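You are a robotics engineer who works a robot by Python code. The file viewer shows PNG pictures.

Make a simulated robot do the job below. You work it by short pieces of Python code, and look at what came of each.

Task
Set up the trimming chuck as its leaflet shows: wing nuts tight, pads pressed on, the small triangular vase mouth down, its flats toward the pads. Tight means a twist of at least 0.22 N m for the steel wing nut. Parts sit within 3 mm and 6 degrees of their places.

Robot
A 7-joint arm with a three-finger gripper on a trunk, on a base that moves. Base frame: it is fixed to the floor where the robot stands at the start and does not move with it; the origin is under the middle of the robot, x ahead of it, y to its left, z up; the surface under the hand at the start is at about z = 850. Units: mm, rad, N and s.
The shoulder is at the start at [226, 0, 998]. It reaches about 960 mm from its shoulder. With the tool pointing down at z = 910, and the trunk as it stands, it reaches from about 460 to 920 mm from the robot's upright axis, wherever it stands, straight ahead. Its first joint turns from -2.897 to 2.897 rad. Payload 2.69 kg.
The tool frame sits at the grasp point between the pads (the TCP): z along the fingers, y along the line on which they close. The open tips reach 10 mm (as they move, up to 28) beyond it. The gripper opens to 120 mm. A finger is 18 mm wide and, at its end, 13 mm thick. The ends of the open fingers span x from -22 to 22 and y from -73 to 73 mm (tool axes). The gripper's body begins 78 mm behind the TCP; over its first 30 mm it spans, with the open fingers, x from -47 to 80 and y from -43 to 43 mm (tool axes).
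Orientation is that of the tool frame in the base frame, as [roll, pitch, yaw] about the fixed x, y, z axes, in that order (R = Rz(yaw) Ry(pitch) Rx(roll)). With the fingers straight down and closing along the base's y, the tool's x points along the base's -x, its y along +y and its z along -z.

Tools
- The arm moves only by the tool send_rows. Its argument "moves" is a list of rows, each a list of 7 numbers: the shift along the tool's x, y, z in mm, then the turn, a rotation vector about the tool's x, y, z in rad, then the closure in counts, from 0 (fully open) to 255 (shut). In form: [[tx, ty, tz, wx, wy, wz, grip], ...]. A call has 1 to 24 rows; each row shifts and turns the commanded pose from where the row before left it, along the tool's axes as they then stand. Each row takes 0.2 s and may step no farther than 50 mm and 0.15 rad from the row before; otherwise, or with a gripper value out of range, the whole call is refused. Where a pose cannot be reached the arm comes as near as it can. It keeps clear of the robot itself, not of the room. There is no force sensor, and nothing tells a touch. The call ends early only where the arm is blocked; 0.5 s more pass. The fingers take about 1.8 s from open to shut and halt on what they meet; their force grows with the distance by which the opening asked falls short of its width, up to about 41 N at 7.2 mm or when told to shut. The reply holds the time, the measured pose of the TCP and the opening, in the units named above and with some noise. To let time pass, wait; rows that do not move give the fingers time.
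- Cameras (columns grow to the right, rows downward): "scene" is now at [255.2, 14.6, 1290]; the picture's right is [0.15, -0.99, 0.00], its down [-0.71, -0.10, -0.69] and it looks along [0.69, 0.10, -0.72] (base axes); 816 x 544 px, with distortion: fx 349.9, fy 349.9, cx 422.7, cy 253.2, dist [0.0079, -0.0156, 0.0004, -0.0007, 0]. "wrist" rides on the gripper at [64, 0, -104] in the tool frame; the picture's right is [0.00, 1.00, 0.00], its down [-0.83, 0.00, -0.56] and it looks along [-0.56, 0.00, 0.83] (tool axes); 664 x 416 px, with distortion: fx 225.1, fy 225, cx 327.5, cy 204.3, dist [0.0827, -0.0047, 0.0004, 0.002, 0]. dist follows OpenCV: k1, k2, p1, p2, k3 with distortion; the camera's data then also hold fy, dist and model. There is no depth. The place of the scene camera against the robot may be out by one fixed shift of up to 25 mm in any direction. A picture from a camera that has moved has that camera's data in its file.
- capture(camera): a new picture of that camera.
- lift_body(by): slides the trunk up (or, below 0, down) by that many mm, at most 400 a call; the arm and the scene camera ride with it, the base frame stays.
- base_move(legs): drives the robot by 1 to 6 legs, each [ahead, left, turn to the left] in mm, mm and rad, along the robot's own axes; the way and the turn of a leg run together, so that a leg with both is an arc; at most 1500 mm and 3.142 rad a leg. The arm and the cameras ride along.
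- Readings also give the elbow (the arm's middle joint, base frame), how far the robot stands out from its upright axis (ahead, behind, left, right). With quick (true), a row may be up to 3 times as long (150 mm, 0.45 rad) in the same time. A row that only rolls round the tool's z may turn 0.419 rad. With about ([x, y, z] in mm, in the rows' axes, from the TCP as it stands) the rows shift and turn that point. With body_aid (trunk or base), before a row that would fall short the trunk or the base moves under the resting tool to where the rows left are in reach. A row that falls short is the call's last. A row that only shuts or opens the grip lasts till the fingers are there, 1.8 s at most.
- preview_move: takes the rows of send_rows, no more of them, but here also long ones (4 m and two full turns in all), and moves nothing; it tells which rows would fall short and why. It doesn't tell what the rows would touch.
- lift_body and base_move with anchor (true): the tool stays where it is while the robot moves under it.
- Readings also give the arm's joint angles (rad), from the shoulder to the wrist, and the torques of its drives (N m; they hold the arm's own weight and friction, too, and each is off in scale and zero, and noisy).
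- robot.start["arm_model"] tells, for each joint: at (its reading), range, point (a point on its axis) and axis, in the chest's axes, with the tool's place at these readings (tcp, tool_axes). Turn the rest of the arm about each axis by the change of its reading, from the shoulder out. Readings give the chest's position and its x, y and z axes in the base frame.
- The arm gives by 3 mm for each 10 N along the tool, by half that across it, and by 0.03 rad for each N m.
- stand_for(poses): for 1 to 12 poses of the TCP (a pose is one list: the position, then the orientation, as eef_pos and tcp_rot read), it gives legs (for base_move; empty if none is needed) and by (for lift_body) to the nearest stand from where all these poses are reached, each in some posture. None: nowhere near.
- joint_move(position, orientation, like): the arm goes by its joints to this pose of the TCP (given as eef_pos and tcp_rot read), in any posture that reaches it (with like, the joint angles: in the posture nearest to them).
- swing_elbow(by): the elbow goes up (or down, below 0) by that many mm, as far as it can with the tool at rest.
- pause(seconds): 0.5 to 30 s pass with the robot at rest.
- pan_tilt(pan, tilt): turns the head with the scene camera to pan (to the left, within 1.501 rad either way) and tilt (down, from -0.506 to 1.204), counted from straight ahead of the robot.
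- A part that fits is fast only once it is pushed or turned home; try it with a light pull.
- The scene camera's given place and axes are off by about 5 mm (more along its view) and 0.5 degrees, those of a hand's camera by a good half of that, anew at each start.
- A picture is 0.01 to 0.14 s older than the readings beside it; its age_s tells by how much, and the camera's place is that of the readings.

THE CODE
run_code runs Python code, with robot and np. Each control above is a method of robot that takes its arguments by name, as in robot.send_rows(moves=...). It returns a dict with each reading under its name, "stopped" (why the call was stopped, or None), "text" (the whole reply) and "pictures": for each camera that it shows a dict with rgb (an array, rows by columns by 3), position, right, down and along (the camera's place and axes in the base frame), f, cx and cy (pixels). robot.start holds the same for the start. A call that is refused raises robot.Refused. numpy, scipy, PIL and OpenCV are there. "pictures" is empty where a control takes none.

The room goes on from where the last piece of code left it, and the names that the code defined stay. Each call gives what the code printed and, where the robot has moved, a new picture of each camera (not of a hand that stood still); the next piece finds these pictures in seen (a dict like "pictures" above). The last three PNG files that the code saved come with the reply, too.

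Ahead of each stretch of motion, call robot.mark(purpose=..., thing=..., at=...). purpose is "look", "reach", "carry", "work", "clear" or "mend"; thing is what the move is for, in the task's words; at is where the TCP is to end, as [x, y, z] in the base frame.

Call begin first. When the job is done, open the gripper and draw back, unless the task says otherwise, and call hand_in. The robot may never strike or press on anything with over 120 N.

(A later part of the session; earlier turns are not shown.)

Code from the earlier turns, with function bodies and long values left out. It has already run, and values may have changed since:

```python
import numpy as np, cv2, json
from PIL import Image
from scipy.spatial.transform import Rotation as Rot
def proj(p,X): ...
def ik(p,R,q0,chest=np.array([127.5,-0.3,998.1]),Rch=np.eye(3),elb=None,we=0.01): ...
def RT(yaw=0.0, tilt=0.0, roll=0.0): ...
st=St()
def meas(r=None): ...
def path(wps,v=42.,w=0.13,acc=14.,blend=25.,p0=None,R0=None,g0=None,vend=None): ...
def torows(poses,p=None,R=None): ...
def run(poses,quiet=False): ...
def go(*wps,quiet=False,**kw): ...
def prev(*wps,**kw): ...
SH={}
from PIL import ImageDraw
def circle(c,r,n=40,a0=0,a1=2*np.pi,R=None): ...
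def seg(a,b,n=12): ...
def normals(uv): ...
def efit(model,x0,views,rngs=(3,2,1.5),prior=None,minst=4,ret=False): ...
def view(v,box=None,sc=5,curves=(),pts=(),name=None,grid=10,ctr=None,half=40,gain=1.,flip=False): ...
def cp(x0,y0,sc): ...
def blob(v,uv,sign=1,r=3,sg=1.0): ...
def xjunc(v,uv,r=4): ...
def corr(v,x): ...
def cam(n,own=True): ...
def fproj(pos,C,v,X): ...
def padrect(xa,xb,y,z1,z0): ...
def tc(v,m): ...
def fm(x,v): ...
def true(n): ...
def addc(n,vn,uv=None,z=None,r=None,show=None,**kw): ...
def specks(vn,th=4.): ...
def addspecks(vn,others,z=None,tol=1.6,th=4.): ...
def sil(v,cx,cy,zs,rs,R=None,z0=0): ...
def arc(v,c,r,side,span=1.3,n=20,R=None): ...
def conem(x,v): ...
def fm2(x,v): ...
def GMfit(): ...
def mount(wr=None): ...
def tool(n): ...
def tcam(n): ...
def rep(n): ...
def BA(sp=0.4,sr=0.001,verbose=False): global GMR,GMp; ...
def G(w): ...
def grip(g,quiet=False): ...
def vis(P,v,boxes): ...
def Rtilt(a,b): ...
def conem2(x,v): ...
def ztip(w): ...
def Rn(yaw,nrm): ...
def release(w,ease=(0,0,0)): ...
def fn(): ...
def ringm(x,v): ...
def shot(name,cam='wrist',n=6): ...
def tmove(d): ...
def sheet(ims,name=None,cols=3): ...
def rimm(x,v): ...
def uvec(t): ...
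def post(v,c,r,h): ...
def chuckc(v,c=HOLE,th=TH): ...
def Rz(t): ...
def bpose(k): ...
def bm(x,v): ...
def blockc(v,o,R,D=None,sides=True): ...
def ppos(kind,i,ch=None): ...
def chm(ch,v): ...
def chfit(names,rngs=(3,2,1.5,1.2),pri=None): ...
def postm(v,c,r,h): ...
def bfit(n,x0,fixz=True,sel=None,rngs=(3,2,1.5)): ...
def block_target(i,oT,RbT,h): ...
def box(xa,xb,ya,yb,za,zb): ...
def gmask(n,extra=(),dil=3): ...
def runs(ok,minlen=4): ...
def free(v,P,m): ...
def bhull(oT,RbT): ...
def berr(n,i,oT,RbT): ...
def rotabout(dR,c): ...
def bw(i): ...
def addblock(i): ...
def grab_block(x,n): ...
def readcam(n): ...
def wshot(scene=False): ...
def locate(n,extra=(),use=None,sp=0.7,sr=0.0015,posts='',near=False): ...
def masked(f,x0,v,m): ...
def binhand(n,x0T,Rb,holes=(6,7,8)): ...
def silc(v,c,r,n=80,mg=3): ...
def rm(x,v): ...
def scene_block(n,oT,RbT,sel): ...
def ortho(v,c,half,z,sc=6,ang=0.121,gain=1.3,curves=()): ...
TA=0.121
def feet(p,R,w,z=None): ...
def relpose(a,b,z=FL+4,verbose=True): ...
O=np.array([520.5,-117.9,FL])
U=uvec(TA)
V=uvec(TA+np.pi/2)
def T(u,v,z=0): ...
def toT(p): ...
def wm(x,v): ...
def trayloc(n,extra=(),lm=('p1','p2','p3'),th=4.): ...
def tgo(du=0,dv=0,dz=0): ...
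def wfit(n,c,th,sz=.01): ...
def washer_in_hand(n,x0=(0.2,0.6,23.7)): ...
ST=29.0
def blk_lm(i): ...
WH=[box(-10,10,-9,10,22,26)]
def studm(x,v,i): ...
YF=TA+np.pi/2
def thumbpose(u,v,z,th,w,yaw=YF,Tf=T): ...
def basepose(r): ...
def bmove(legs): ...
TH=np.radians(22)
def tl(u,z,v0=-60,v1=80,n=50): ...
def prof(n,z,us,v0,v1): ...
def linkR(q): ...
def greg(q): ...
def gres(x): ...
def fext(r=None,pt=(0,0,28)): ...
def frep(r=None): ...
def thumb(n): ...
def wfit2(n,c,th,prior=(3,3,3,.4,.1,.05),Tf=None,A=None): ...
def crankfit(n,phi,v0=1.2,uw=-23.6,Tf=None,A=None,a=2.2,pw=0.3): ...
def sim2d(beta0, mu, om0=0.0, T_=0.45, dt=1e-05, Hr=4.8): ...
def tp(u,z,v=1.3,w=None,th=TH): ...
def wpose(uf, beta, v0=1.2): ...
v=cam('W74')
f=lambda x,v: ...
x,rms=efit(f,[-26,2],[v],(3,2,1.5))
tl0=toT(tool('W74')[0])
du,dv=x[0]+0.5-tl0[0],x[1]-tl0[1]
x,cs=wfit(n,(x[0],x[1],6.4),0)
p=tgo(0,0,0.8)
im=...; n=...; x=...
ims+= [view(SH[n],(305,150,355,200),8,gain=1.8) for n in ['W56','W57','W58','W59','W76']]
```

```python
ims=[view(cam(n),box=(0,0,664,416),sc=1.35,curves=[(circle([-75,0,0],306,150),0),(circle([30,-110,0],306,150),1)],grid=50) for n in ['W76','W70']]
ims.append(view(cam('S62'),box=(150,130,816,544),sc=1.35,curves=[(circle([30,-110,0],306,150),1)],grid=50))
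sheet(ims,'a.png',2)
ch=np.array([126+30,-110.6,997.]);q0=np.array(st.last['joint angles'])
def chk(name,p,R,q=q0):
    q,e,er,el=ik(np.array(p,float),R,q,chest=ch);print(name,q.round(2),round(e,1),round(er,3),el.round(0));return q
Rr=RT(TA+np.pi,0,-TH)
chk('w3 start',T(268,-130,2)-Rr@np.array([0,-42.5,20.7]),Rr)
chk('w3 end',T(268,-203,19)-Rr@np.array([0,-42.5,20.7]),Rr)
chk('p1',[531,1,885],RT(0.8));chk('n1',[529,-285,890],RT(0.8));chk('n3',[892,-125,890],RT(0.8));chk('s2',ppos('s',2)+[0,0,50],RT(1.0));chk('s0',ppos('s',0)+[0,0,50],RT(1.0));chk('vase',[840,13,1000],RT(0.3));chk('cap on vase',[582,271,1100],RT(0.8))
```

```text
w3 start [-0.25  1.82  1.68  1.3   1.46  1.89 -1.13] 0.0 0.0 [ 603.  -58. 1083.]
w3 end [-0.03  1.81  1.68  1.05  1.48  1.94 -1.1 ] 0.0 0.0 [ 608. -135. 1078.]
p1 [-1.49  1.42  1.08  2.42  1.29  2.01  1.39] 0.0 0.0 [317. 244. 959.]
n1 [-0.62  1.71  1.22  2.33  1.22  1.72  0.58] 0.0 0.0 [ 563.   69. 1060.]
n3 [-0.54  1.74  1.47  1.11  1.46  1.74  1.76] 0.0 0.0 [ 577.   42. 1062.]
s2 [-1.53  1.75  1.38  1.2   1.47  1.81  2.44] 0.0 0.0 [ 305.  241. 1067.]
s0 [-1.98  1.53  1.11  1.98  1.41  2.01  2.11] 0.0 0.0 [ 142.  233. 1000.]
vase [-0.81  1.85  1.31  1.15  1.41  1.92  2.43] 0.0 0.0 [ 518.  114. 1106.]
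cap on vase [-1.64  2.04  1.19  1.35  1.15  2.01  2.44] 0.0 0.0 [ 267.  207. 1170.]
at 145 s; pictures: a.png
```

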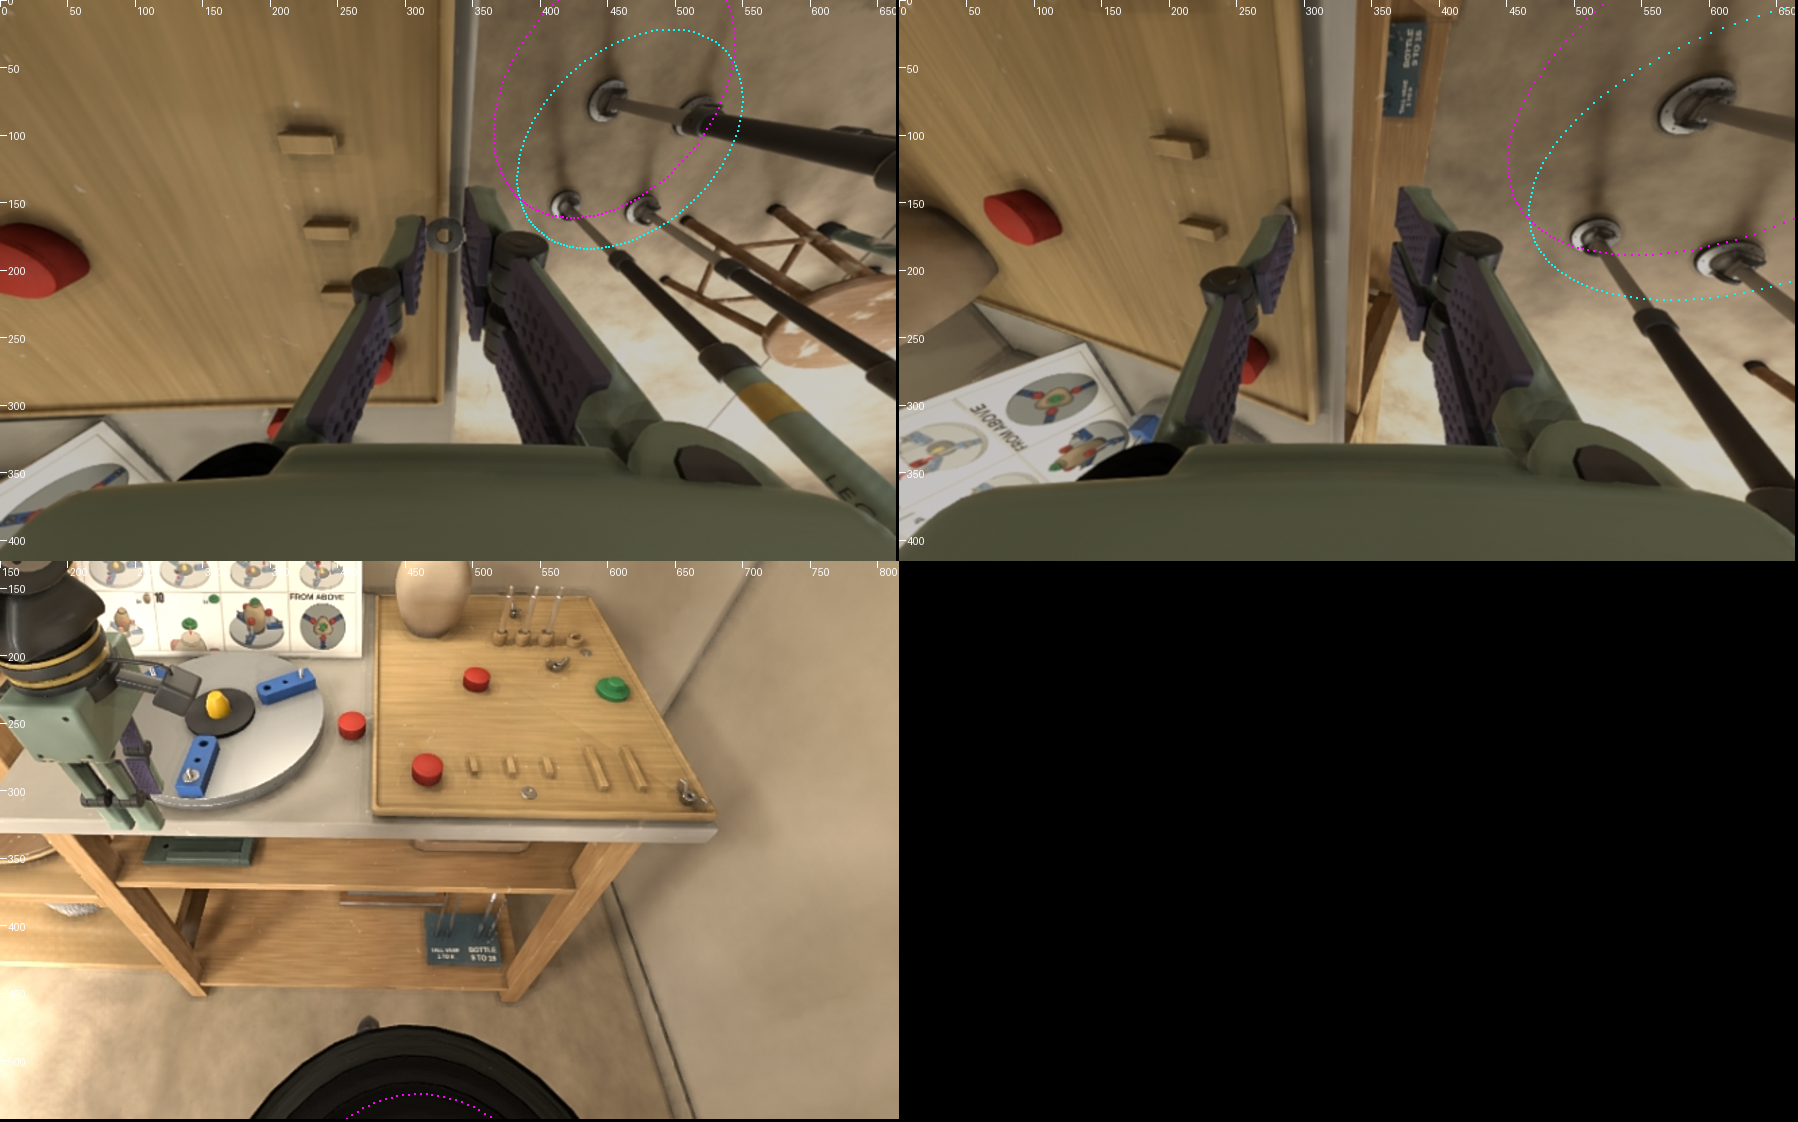

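```python
WIH=np.array([1.35,0.6,23.1])
R=RT(YF);s=ppos('s',1)+[0,0,ST]
p=s+[0,0,1.6+20]-R@WIH-np.array([2.0,0,0.6])
robot.mark(purpose='carry',thing='washer',at=list(p+[0,0,-30]))
go((p+[-15,-30,18],R,st.g),(p,R,st.g,14),v=45,acc=13)
n=wshot(True)
cs=locate(n,[WH],near=True)
v=cam(n)
x,rms=efit(lambda x,v:studm(x,v,1),[*s[:2],2.9],[v],(2.5,2,1.5),prior=[2,2,.1]);print('stud',x,x[:2]-s[:2],rms)
xw,im=washer_in_hand(n,WIH)
pt,Rt=tool(n);print('washer-stud',(pt+Rt@xw[:3])-np.r_[x[:2],s[2]])
sheet([view(v,box=(130,30,530,300),sc=2.5,curves=cs),view(v,box=(295,125,365,200),sc=9,curves=[c for c,_ in studm(x,v,1)])],'a.png',2)
```

```text
t 147.5 pos [653.6 181.6 945.3] err [3.516 1.568 0.8  ] roterr [-0.002  0.002  0.007] w 17.7 stop None
  q [-1.159, 1.838, 1.365, 1.55, 1.302, 1.773, 0.997] tau [-0.16, 25.19, -13.25, -1.87, 0.05, -0.03, 0.06] chest z 997.0
W77 tool [653.08 181.8  945.37] tool-cmd [2.99 1.76 0.87] [-1.7  0.7  6.1] | read-tool [ 0.5 -0.2 -0.1]
locate W77 [0.18 0.45 1.21] [ 0.3 -1.4 -0.3] rms 0.44 tool shift [-0.14  1.01 -0.77]
W77 tool [652.93 182.81 944.6 ] tool-cmd [2.85 2.77 0.1 ] [-1.8 -0.7  5.6] | read-tool [ 0.7 -1.2  0.7]
stud [651.469 178.789   3.136] [-0.183  0.17 ] 0.6293362490961462
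washer in hand [ 1.331  0.243 23.1   -0.07   0.11   9.12   3.865] 0.32
washer-stud [ 1.408  2.623 21.103]
at 148 s; pictures: scene, wrist, a.png
```

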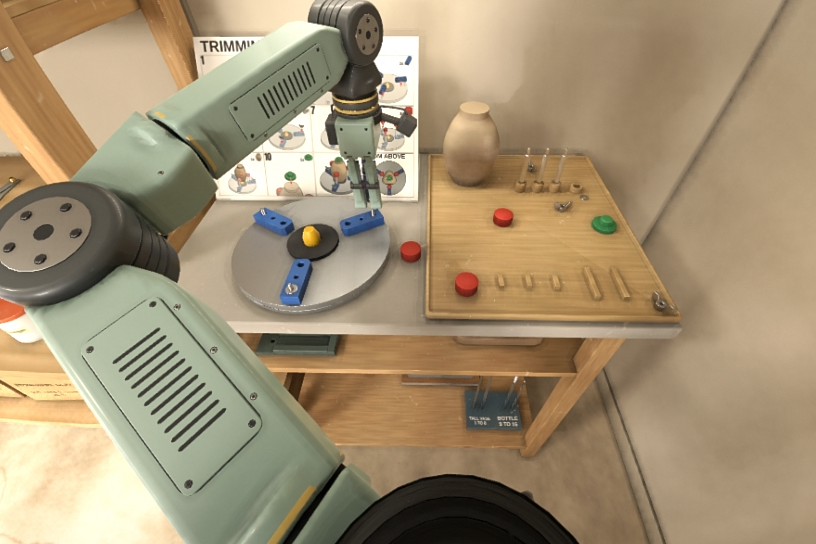

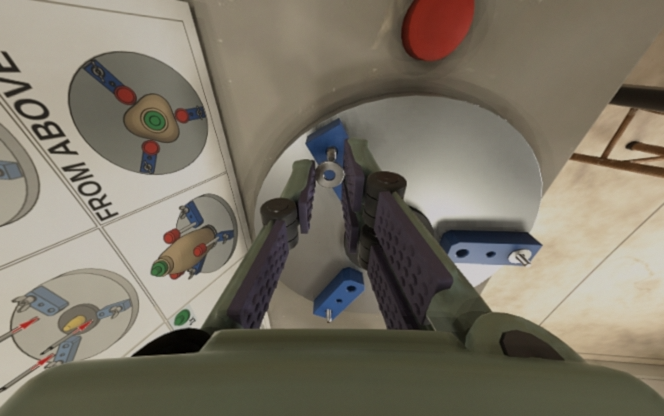

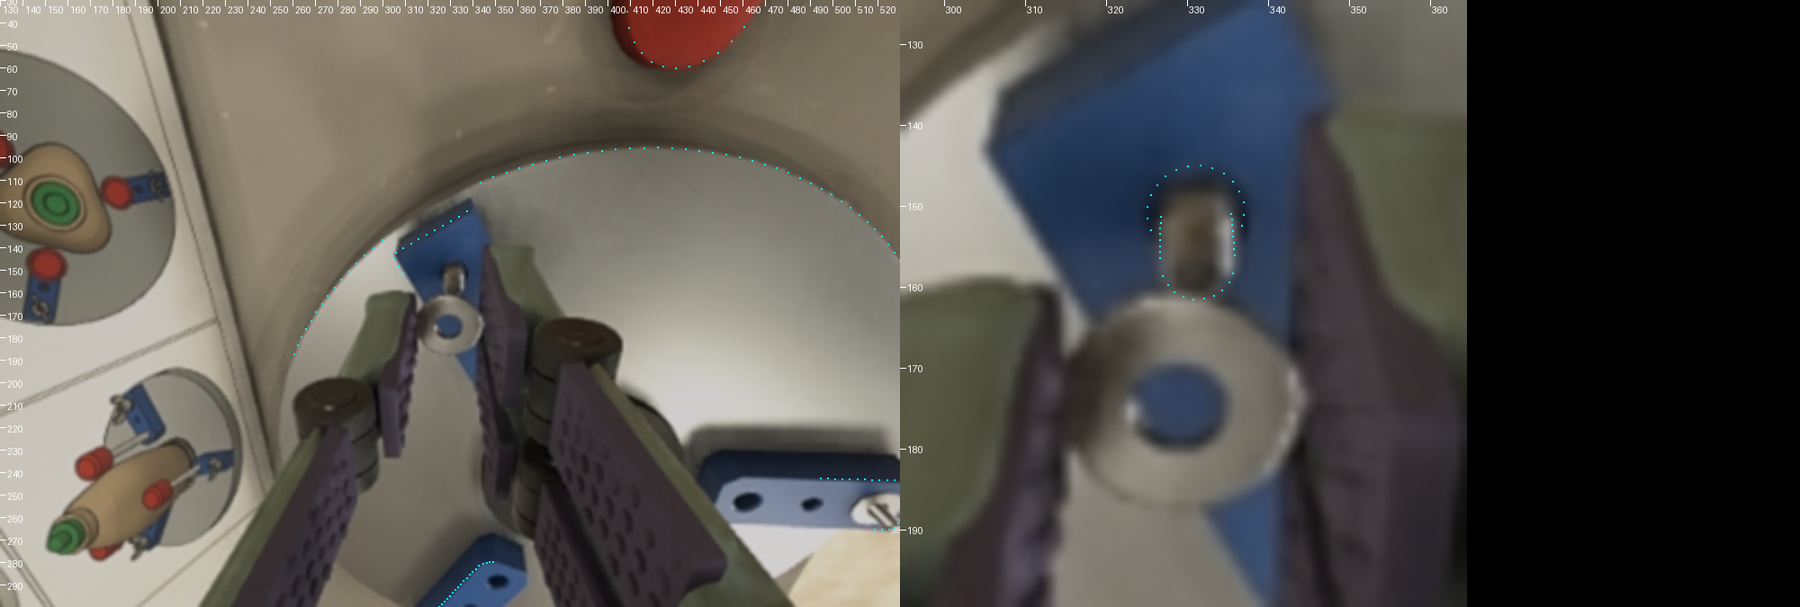

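```python
p=st.p+[-1.25,-2.6,-18.3]
go((p+[0,0,9],st.R,st.g),(p,st.R,st.g,4),v=7,acc=3,blend=3)
def studcheck(i,WIH):
    n=wshot();frep();cs=locate(n,[WH],near=True);v=cam(n);s=ppos('s',i)+[0,0,ST];pt,Rt=tool(n);c=pt+Rt@WIH;print('washer-stud',c-s,'in tool',(c-s)@Rt)
    a=view(v,box=(305,150,355,200),sc=14,gain=1.5);b=view(v,box=(305,150,355,200),sc=14,gain=1.5,curves=[circle(s,2.9,24),(circle(c,3.3,24),1),(circle(s-[0,0,12.3],2.9,24),2),(circle(c,9,40),1)])
    sheet([a,b],'a.png',2);return n
WIH=np.array([1.35,0.45,23.1]);n=studcheck(1,WIH)
```

```text
t 149.0 pos [650.  179.7 928.3] err [1.166 2.268 2.1  ] roterr [-0.     0.001  0.007] w 17.7 stop None
  q [-1.169, 1.815, 1.382, 1.588, 1.319, 1.749, 0.979] tau [-0.45, 24.67, -13.69, -1.86, -0.05, 0.07, 0.11] chest z 997.0
W78 tool [650.48 179.31 928.3 ] tool-cmd [1.64 1.87 2.1 ] [-0.  -1.2  6.1] | read-tool [-0.5  0.4  0. ]
F(u,v,z) [-0.1 -0.4 -0.3] [-0.28  0.03  0.01 -0.79  0.03  0.04  0.03]
locate W78 [0.02 0.36 1.2 ] [ 2.3 -0.1  0.6] rms 0.41 tool shift [-0.1   0.73 -0.94]
W78 tool [650.37 180.04 927.36] tool-cmd [1.54 2.61 1.16] [-2.3 -1.2  5.5] | read-tool [-0.4 -0.3  0.9]
washer-stud [-1.524 -0.028  3.864] in tool [-0.155  1.512 -3.866]
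at 149 s; pictures: scene, wrist, a.png
```

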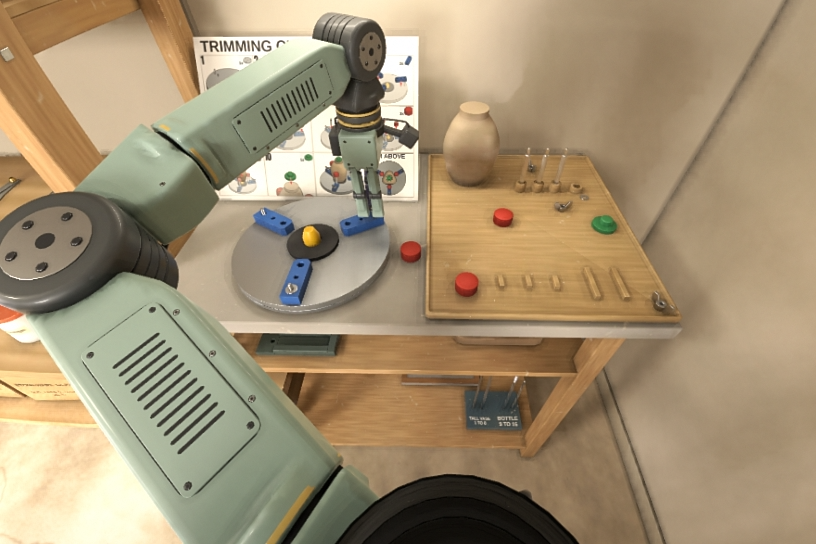

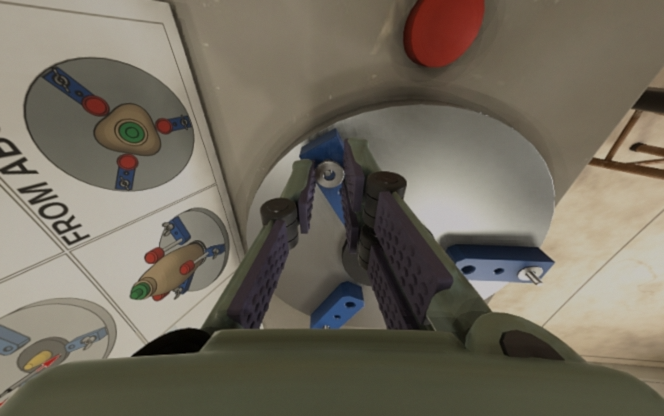

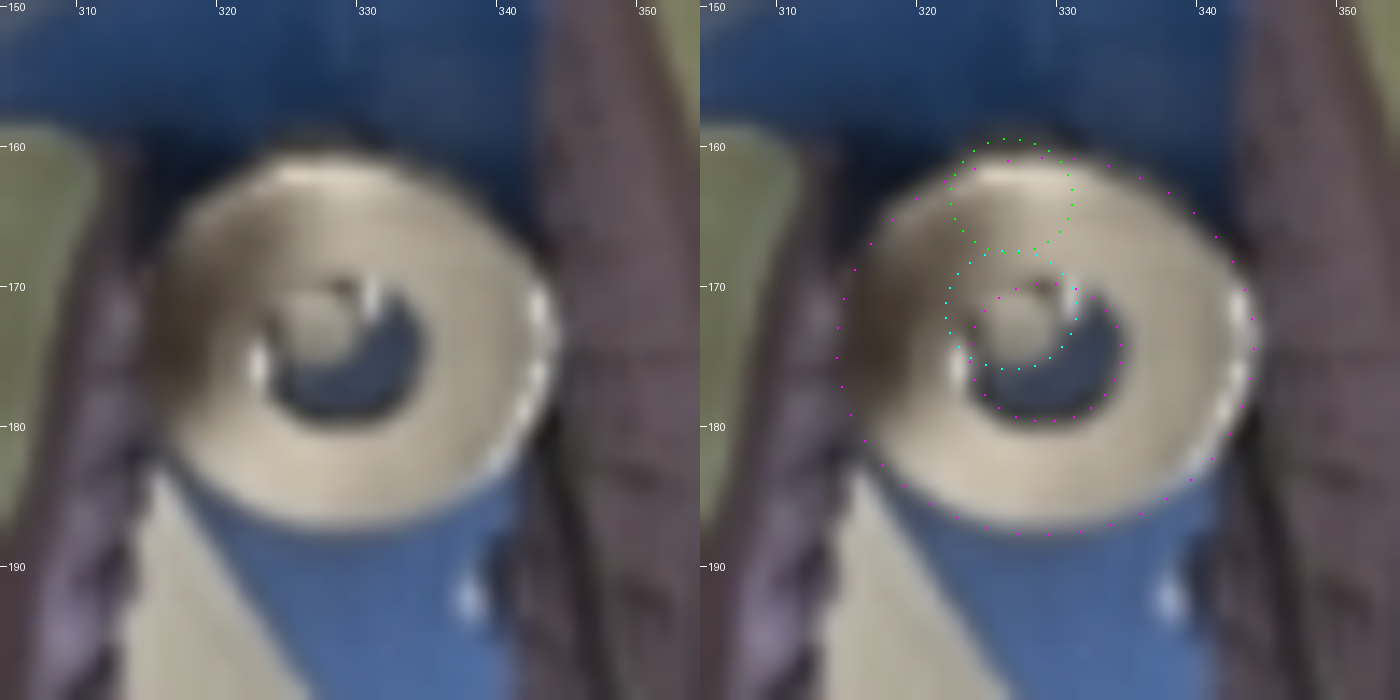

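```python
p=st.p+[1.45,0.1,-2.4]
run([(st.p+[1.45,0.1,-0.8],st.R,st.g),(p,st.R,st.g)])
n=studcheck(1,WIH)
```

```text
t 149.6 pos [651.3 178.6 924.6] err [1.016 1.068 0.8  ] roterr [-0.     0.001  0.007] w 17.7 stop None
  q [-1.166, 1.813, 1.386, 1.587, 1.323, 1.745, 0.979] tau [-0.17, 24.96, -13.51, -1.65, 0.05, -0.05, 0.06] chest z 997.0
W79 tool [652.06 178.34 925.4 ] tool-cmd [1.78 0.81 1.6 ] [-0.1 -0.8  6.5] | read-tool [-0.8  0.3 -0.8]
F(u,v,z) [-0.6 -0.3 -0.1] [ 0.    0.28  0.21 -0.6   0.13 -0.08 -0.02]
locate W79 [-0.01  1.31  0.8 ] [ 3.6 -0.6  0.6] rms 0.42 tool shift [-0.08  1.17 -0.16]
W79 tool [651.98 179.51 925.24] tool-cmd [1.69 1.98 1.44] [-3.7 -1.4  5.7] | read-tool [-0.7 -0.9 -0.6]
washer-stud [ 0.083 -0.587  1.744] in tool [ 0.599 -0.01  -1.742]
at 150 s; pictures: scene, wrist, a.png
```

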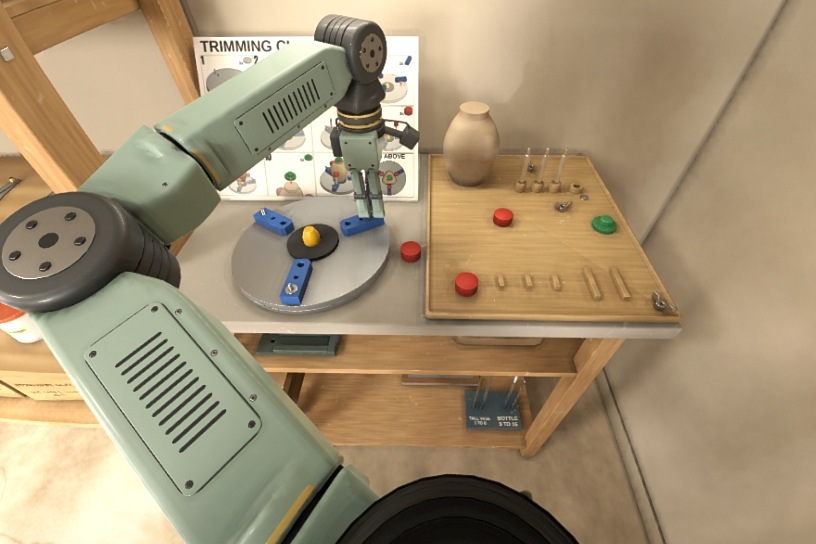

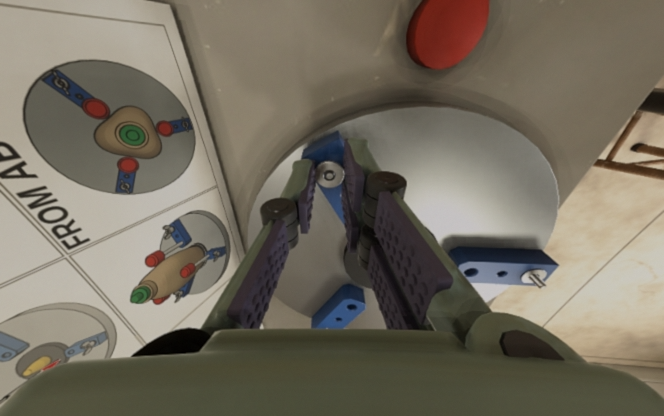

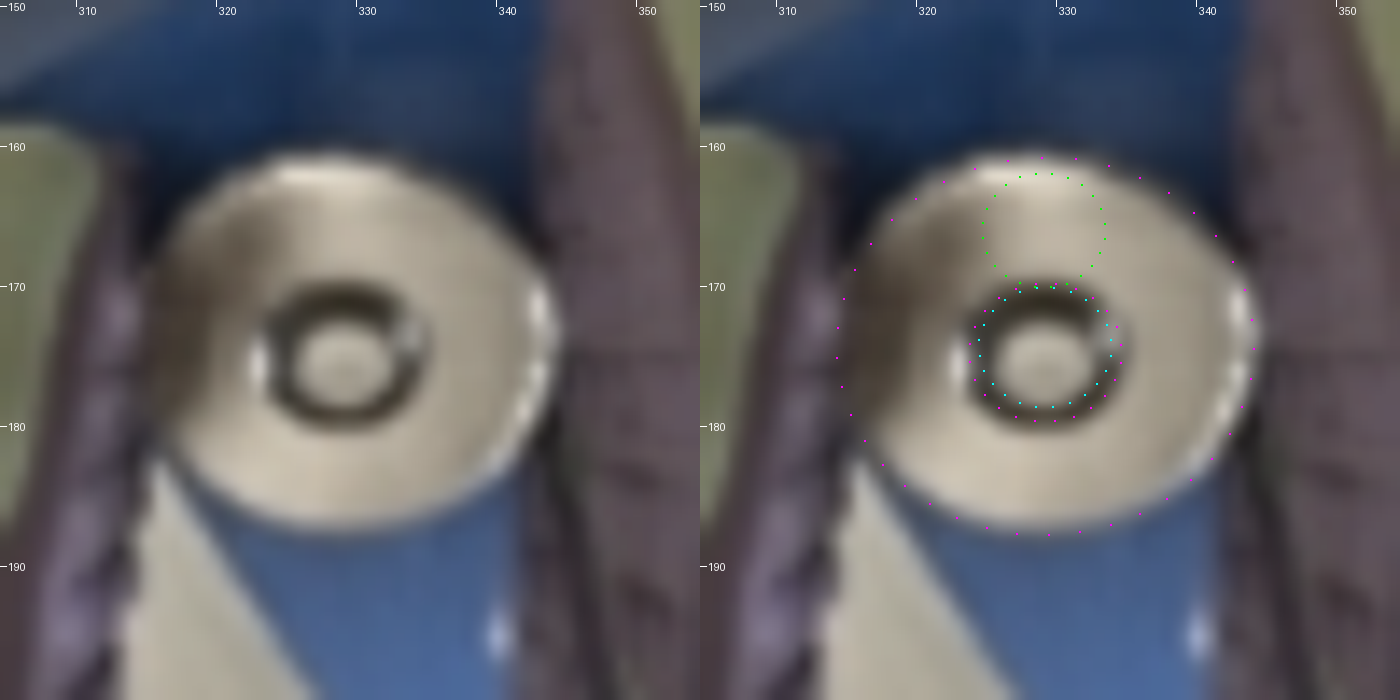

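```python
p=st.p+[-0.1,0.8,-7.0]
go((st.p+[-0.1,0.8,-1],st.R,st.g),(p,st.R,st.g),v=2,acc=2,blend=0)
n=studcheck(1,WIH)
```

```text
t 150.9 pos [652.5 180.1 917.6] err [2.316 1.768 0.8  ] roterr [-0.     0.001  0.007] w 17.7 stop None
  q [-1.169, 1.803, 1.395, 1.595, 1.332, 1.735, 0.977] tau [0.01, 24.0, -13.26, -1.51, -0.12, -0.17, 0.05] chest z 997.0
W80 tool [652.6  179.48 917.97] tool-cmd [2.42 1.15 1.17] [ 0.2 -0.7  5.8] | read-tool [-0.1  0.6 -0.4]
F(u,v,z) [-0.7  0.3  1.6] [ 0.18 -0.7   0.51 -0.56 -0.04 -0.2  -0.03]
locate W80 [0.61 1.26 0.91] [ 4.3 -0.2 -0.5] rms 0.46 tool shift [-0.73  1.04 -0.32]
W80 tool [651.87 180.52 917.65] tool-cmd [1.69 2.19 0.85] [-4.  -1.7  6.1] | read-tool [ 0.6 -0.4 -0.1]
washer-stud [-0.015  0.418 -5.843] in tool [-0.44  -0.031  5.842]
at 151 s; pictures: scene, wrist, a.png
```

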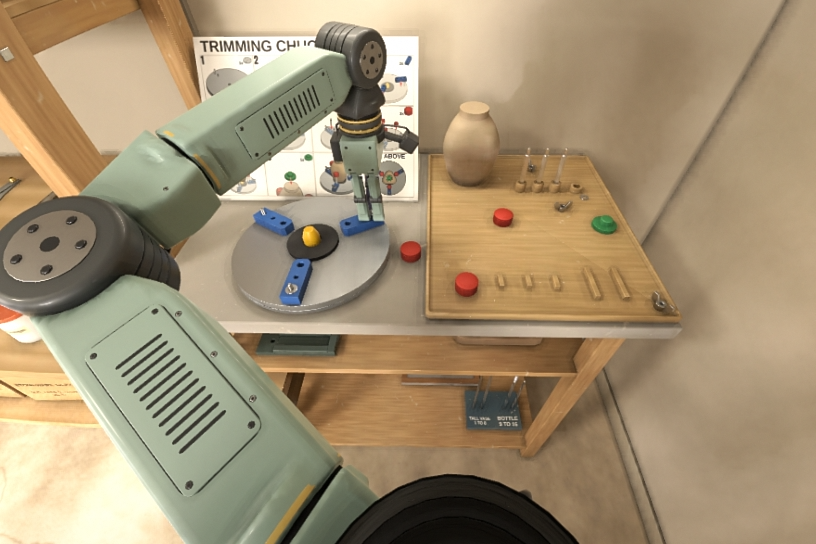

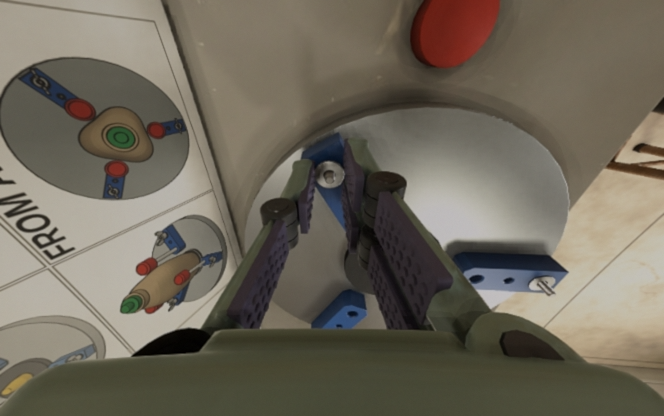

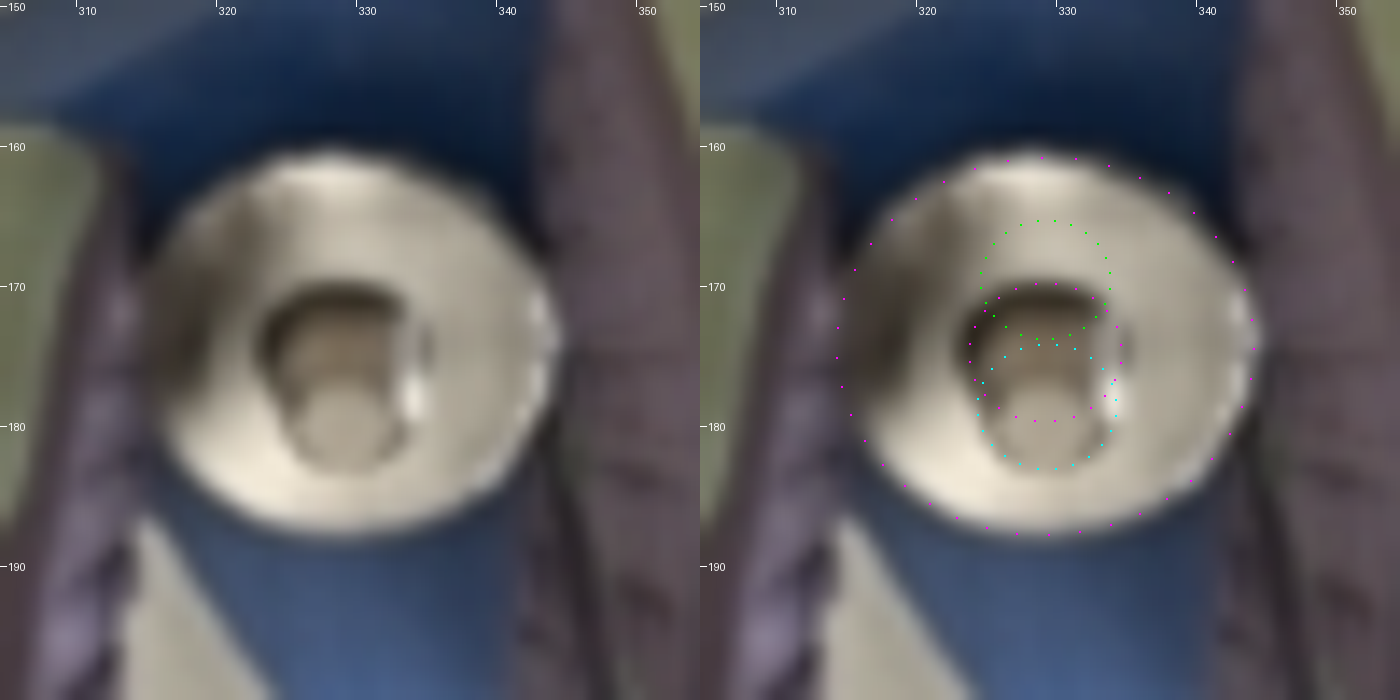

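```python
Y3=TA+np.pi
robot.mark(purpose='clear',thing='washer',at=list(st.p+[0,0,45]))
ps,p2=release(27)
p0=st.p.copy();pe=np.array([688,-135,975.])
wps=[(p0+[0,0,42],st.R,G(27),16),(np.array([655,90,985.]),RT(YF+0.35),G(35)),(pe,RT(Y3),G(60))]
pp=path(wps,v=45,acc=10,g0=G(27),blend=30);print(len(pp),robot.preview_move(moves=torows(ps+pp)[:24])['text'])
run(ps+pp[:4],quiet=False) if False else None
run(ps+pp)
n=wshot(True)
view(cam('S'+n[1:]),ctr=ppos('s',1)+[0,0,17],half=30,sc=12,name='a.png')
```

```text
19 every row is in reach
t 156.2 pos [ 692.9 -134.5  976.4] err [4.9 0.5 1.4] roterr [ 0.005 -0.     0.008] w 58.8 stop None
  q [-0.515, 2.009, 1.517, 1.4, 1.148, 1.695, -1.051] tau [-0.39, 24.92, -12.32, -2.79, -0.02, -0.08, 0.05] chest z 998.4
W81 tool [ 692.8  -133.9   976.17] tool-cmd [4.8  1.1  1.17] [4.5 0.2 6.7] | read-tool [ 0.1 -0.6  0.2]
at 156 s; pictures: scene, wrist, a.png
```

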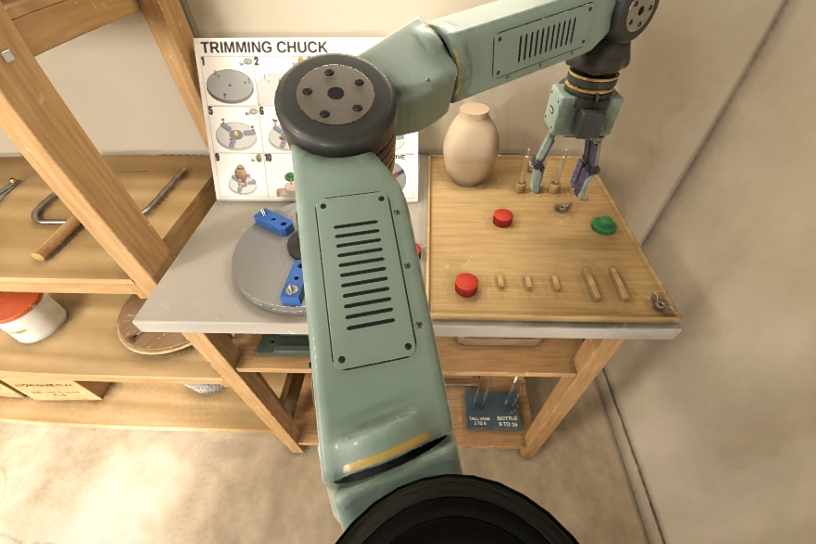

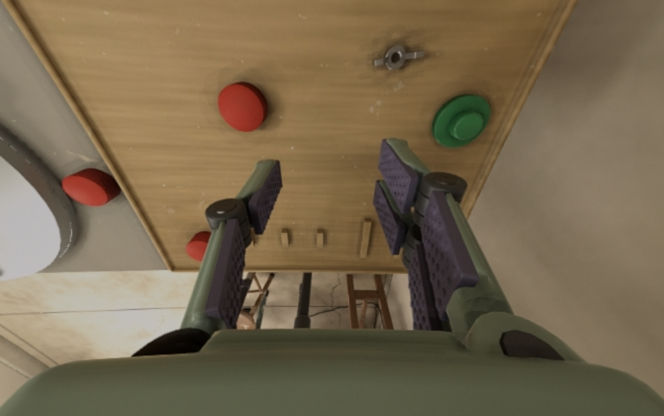

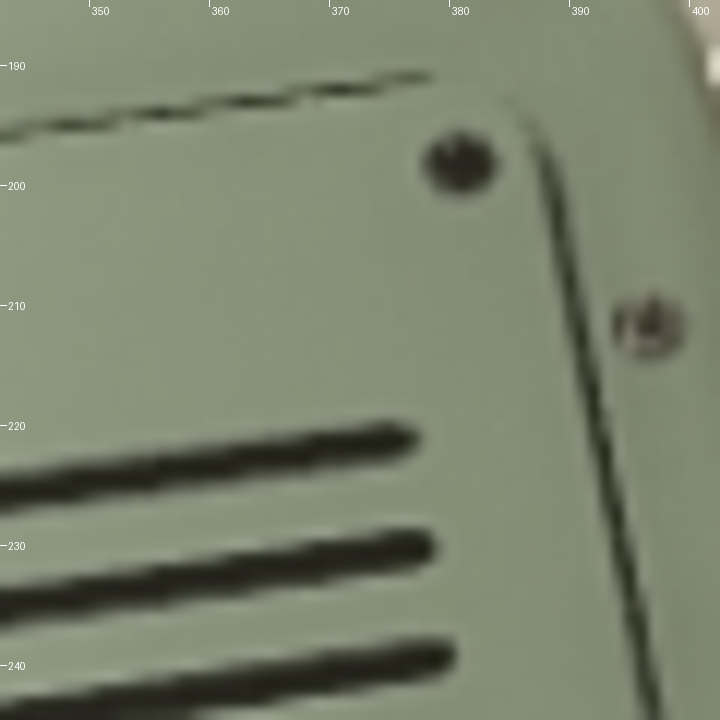

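```python
robot.mark(purpose='reach',thing='washer',at=[812,-262,885])
r=robot.base_move(legs=[[105,-110,0]]);st.last=r;print(r['text'])
pm,Rm=meas(r)
st.p=pm-np.array([0.8,0,0.8]);st.R=Rot.from_rotvec([-0.002,0,-0.002]).as_matrix()@Rm
st.log.append((st.p.copy(),st.R.copy(),st.g,{k:v for k,v in r.items() if k!='pictures'}))
n=wshot(True);trayloc(n)
print(Rot.from_matrix(st.R@RT(Y3).T).as_rotvec()*1000)
```

```text
clock: 158.0
eef_pos: [798.9, -244.1, 974.0]
tcp_rot: [-3.137, -0.001, 0.129]
gripper_width: 58.8
joint angles: [-0.515, 2.009, 1.517, 1.4, 1.148, 1.695, -1.051]
joint torques: [-0.35, 25.5, -12.5, -3.32, -0.05, -0.02, 0.09]
elbow: [557.1, 20.3, 1151.2]
trunk travel left (down, up): [-576.0, 38.0]
robot x, y, heading: [32.3, -109.0, -0.002]
stands out: [855.0, 306.0, 306.0, 306.0]
chest position: [158.9, -111.6, 999.1]
chest axes: [[1.0, 0.0, -0.0002], [0.0, 1.0, 0.0002], [0.0002, -0.0002, 1.0]]
head pan, tilt: [0.147, 0.805]
W82 tool [ 799.48 -243.6   974.84] tool-cmd [1.38 0.5  1.64] [1.5 0.9 1. ] | read-tool [-0.6 -0.5 -0.8]
trayloc W82 17 pts, med res 0.33 shift [-0.02  0.57  0.51]
   tool in tray axes [ 261.82 -157.89  118.34] tool-cmd [1.36 1.07 2.14]
[ 2.681 -0.416  6.003]
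at 158 s; pictures: scene, wrist
```

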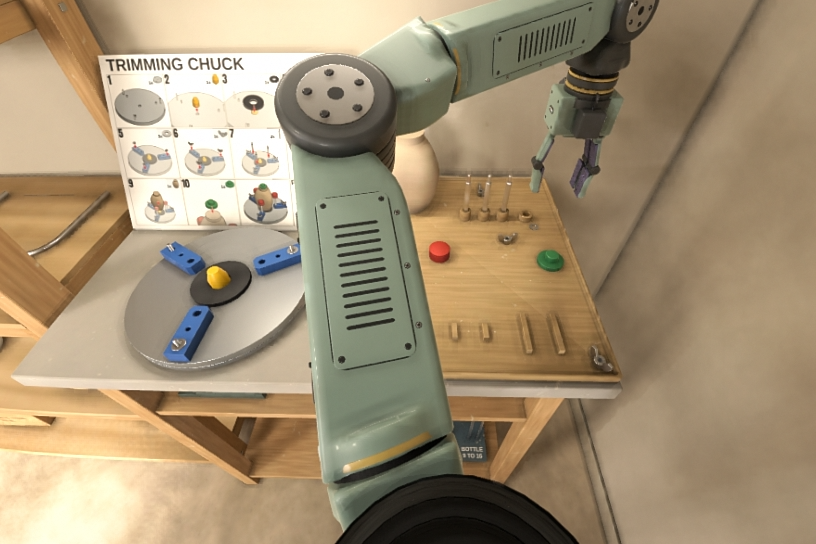

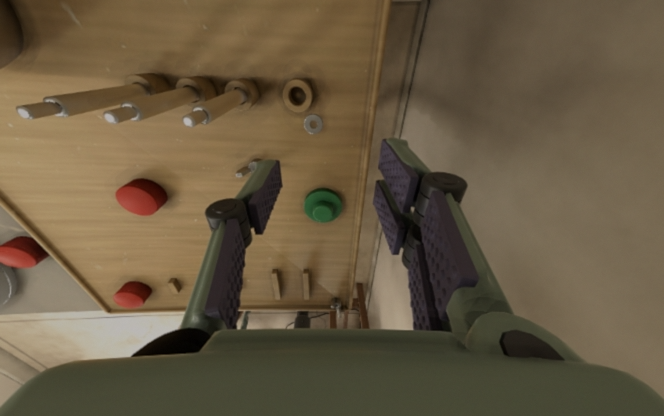

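```python
v=cam('W82');S=cam('S82')
x3,cs=wfit('W82',(268,-143,1.6),0)
def ul(v_,z,u0=200,u1=340,n=40): return np.array([T(u,v_,z) for u in np.linspace(u0,u1,n)])
a=ortho(v,T(270,-165),(70,60),857,sc=6,gain=1.6)
b=view(v,box=(270,40,440,200),sc=5,gain=1.6,curves=cs)
c=view(S,ctr=ppos('s',1)+[0,0,17],half=20,sc=10)
sheet([a,b,c],'a.png',3)
def profv(n,z,vs,u0,u1):
    v=cam(n);o=[]
    for v_ in vs:
        uv=proj(v,ul(v_,z,u0,u1,30)).astype(np.float32);o.append(cv2.remap(v['rgb'].astype(np.float32),uv[:,:1],uv[:,1:],cv2.INTER_LINEAR).mean())
    return np.array(o)
vs=np.arange(-215,-185,0.25)
W=900;im=Image.new('RGB',(W*2,600),'white');d=ImageDraw.Draw(im)
for k,z in enumerate([0,4.8]):
  for n,u0,u1,c in [('W82',265,300,'red'),('W81',240,280,'blue'),('S82',240,300,'green'),('W20',240,290,'orange'),('S61',240,300,'purple')]:
    pr=profv(n,z,vs,u0,u1);d.line([(k*W+(u+215)*30,600-y*2.8) for u,y in zip(vs,pr)],fill=c)
  for u in range(-214,-185,2): d.line([k*W+(u+215)*30,0,k*W+(u+215)*30,600],fill=(220,220,220));d.text((k*W+(u+215)*30,5),str(u),fill='black')
im.save('b.png')
```

```text
washer [ 268.035 -142.824    1.6      0.079    0.004    8.604] 0.2 in tool [  6.207 -14.546 116.81 ]
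at 158 s; pictures: a.png, b.png
```

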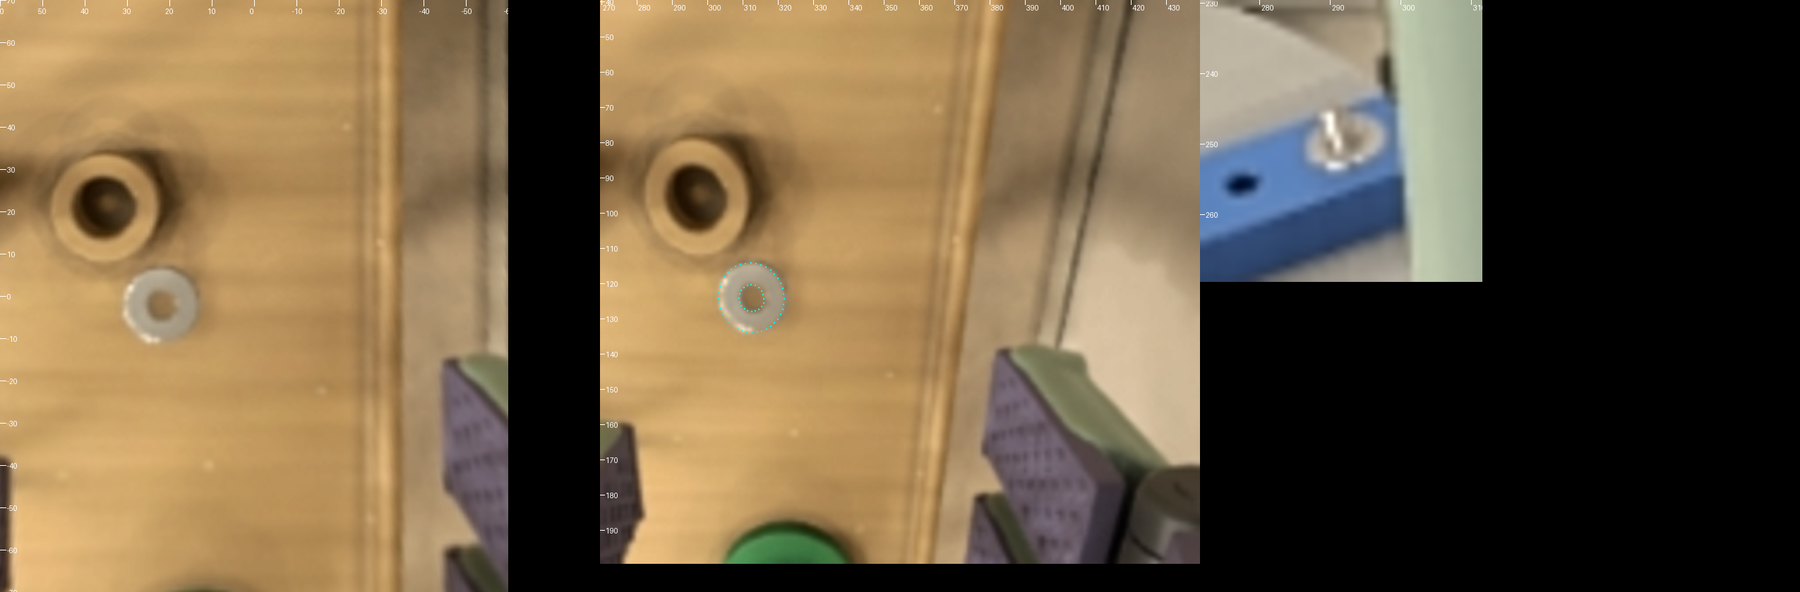

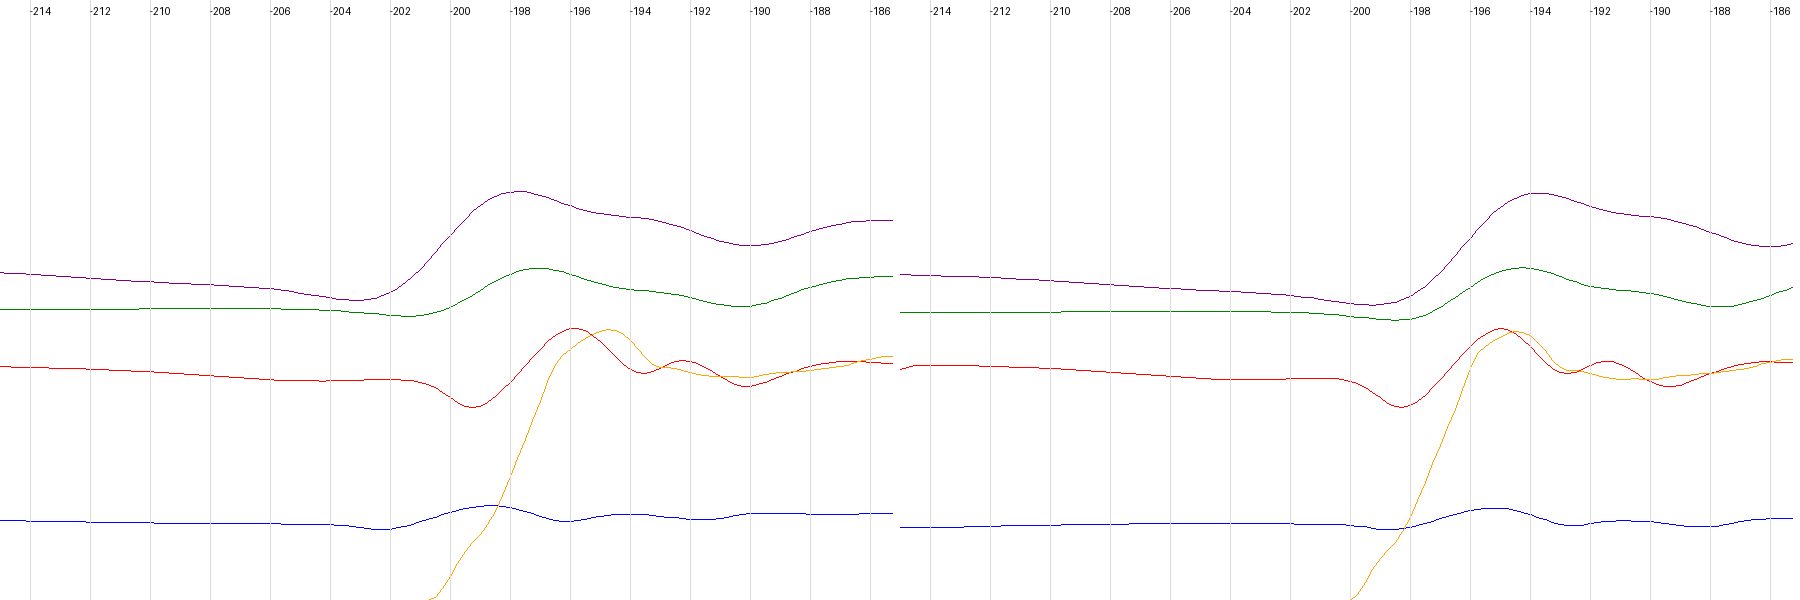

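```python
TRAY0=(O.copy(),U.copy(),V.copy(),TA)
O=T(268,-168.9,0);U,V=V.copy(),-U.copy();TA=TA+np.pi/2
print(toT(np.array([804,-227.6,857])))
def thumbpose(u,v,z,th,w):
    R=RT(TA+np.pi/2,0,-th);e=np.array([0,-w/2,ztip(w)-2.0]);return T(u,v,z)-R@e,R
OFF=np.array([0.8,0.3,1.3]);WC=82
p1,R=tp(38.5,45,v=1.0);p2,_=tp(38.5,8,v=1.0)
prev((p1,R,G(WC)),(p2,R,G(WC),10),w=0.1)
print(robot.preview_move(moves=torows([(*tp(38.5,8),G(WC)),(*tp(-32,18),G(WC))]))['text'])
robot.mark(purpose='reach',thing='washer',at=list(p2))
go((p1,R,G(WC)),(p2,R,G(WC),10),v=30,w=0.1,acc=8,blend=12)
frep();n=wshot(True);trayloc(n);print('thumb edge',thumb(n))
x,cs=wfit(n,(26.1,0,1.6),0)
view(cam(n),box=(220,100,440,240),sc=6,curves=cs+[(tl(-23.6,0,-20,20),1),(tl(-29.6,4.8,-20,20),1)],name='a.png',gain=1.4)
```

```text
[25.782 -0.186  0.   ]
10 rows every row is in reach
every row is in reach
t 160.5 pos [ 808.3 -261.1  870.7] err [ 2.259 -0.011  2.576] roterr [-0.     0.005  0.006] w 82.5 stop None
  q [-0.232, 1.93, 1.812, 1.299, 1.321, 1.799, -1.112] tau [0.36, 29.14, -11.33, -3.11, 0.38, 0.66, 0.1] chest z 999.1
F(u,v,z) [ 0.5 -0.1 -0.4] [ 0.53  0.19  0.04 -0.17 -0.04 -0.03  0.02]
W83 tool [ 808.6  -261.4   870.29] tool-cmd [ 2.56 -0.31  2.17] [0.3 5.1 4.9] | read-tool [-0.3  0.3  0.4]
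trayloc W83 6 pts, med res 0.34 shift [-0.15  0.46  0.47]
   tool in tray axes [-7.85 -0.58 13.76] tool-cmd [2.41 0.15 2.63]
thumb edge [38.36  -0.318  9.63 ]
washer [25.517 -0.175  1.6    0.024  0.046  8.512] 0.26 in tool [ -0.158 -26.329  23.828]
at 161 s; pictures: scene, wrist, a.png
```

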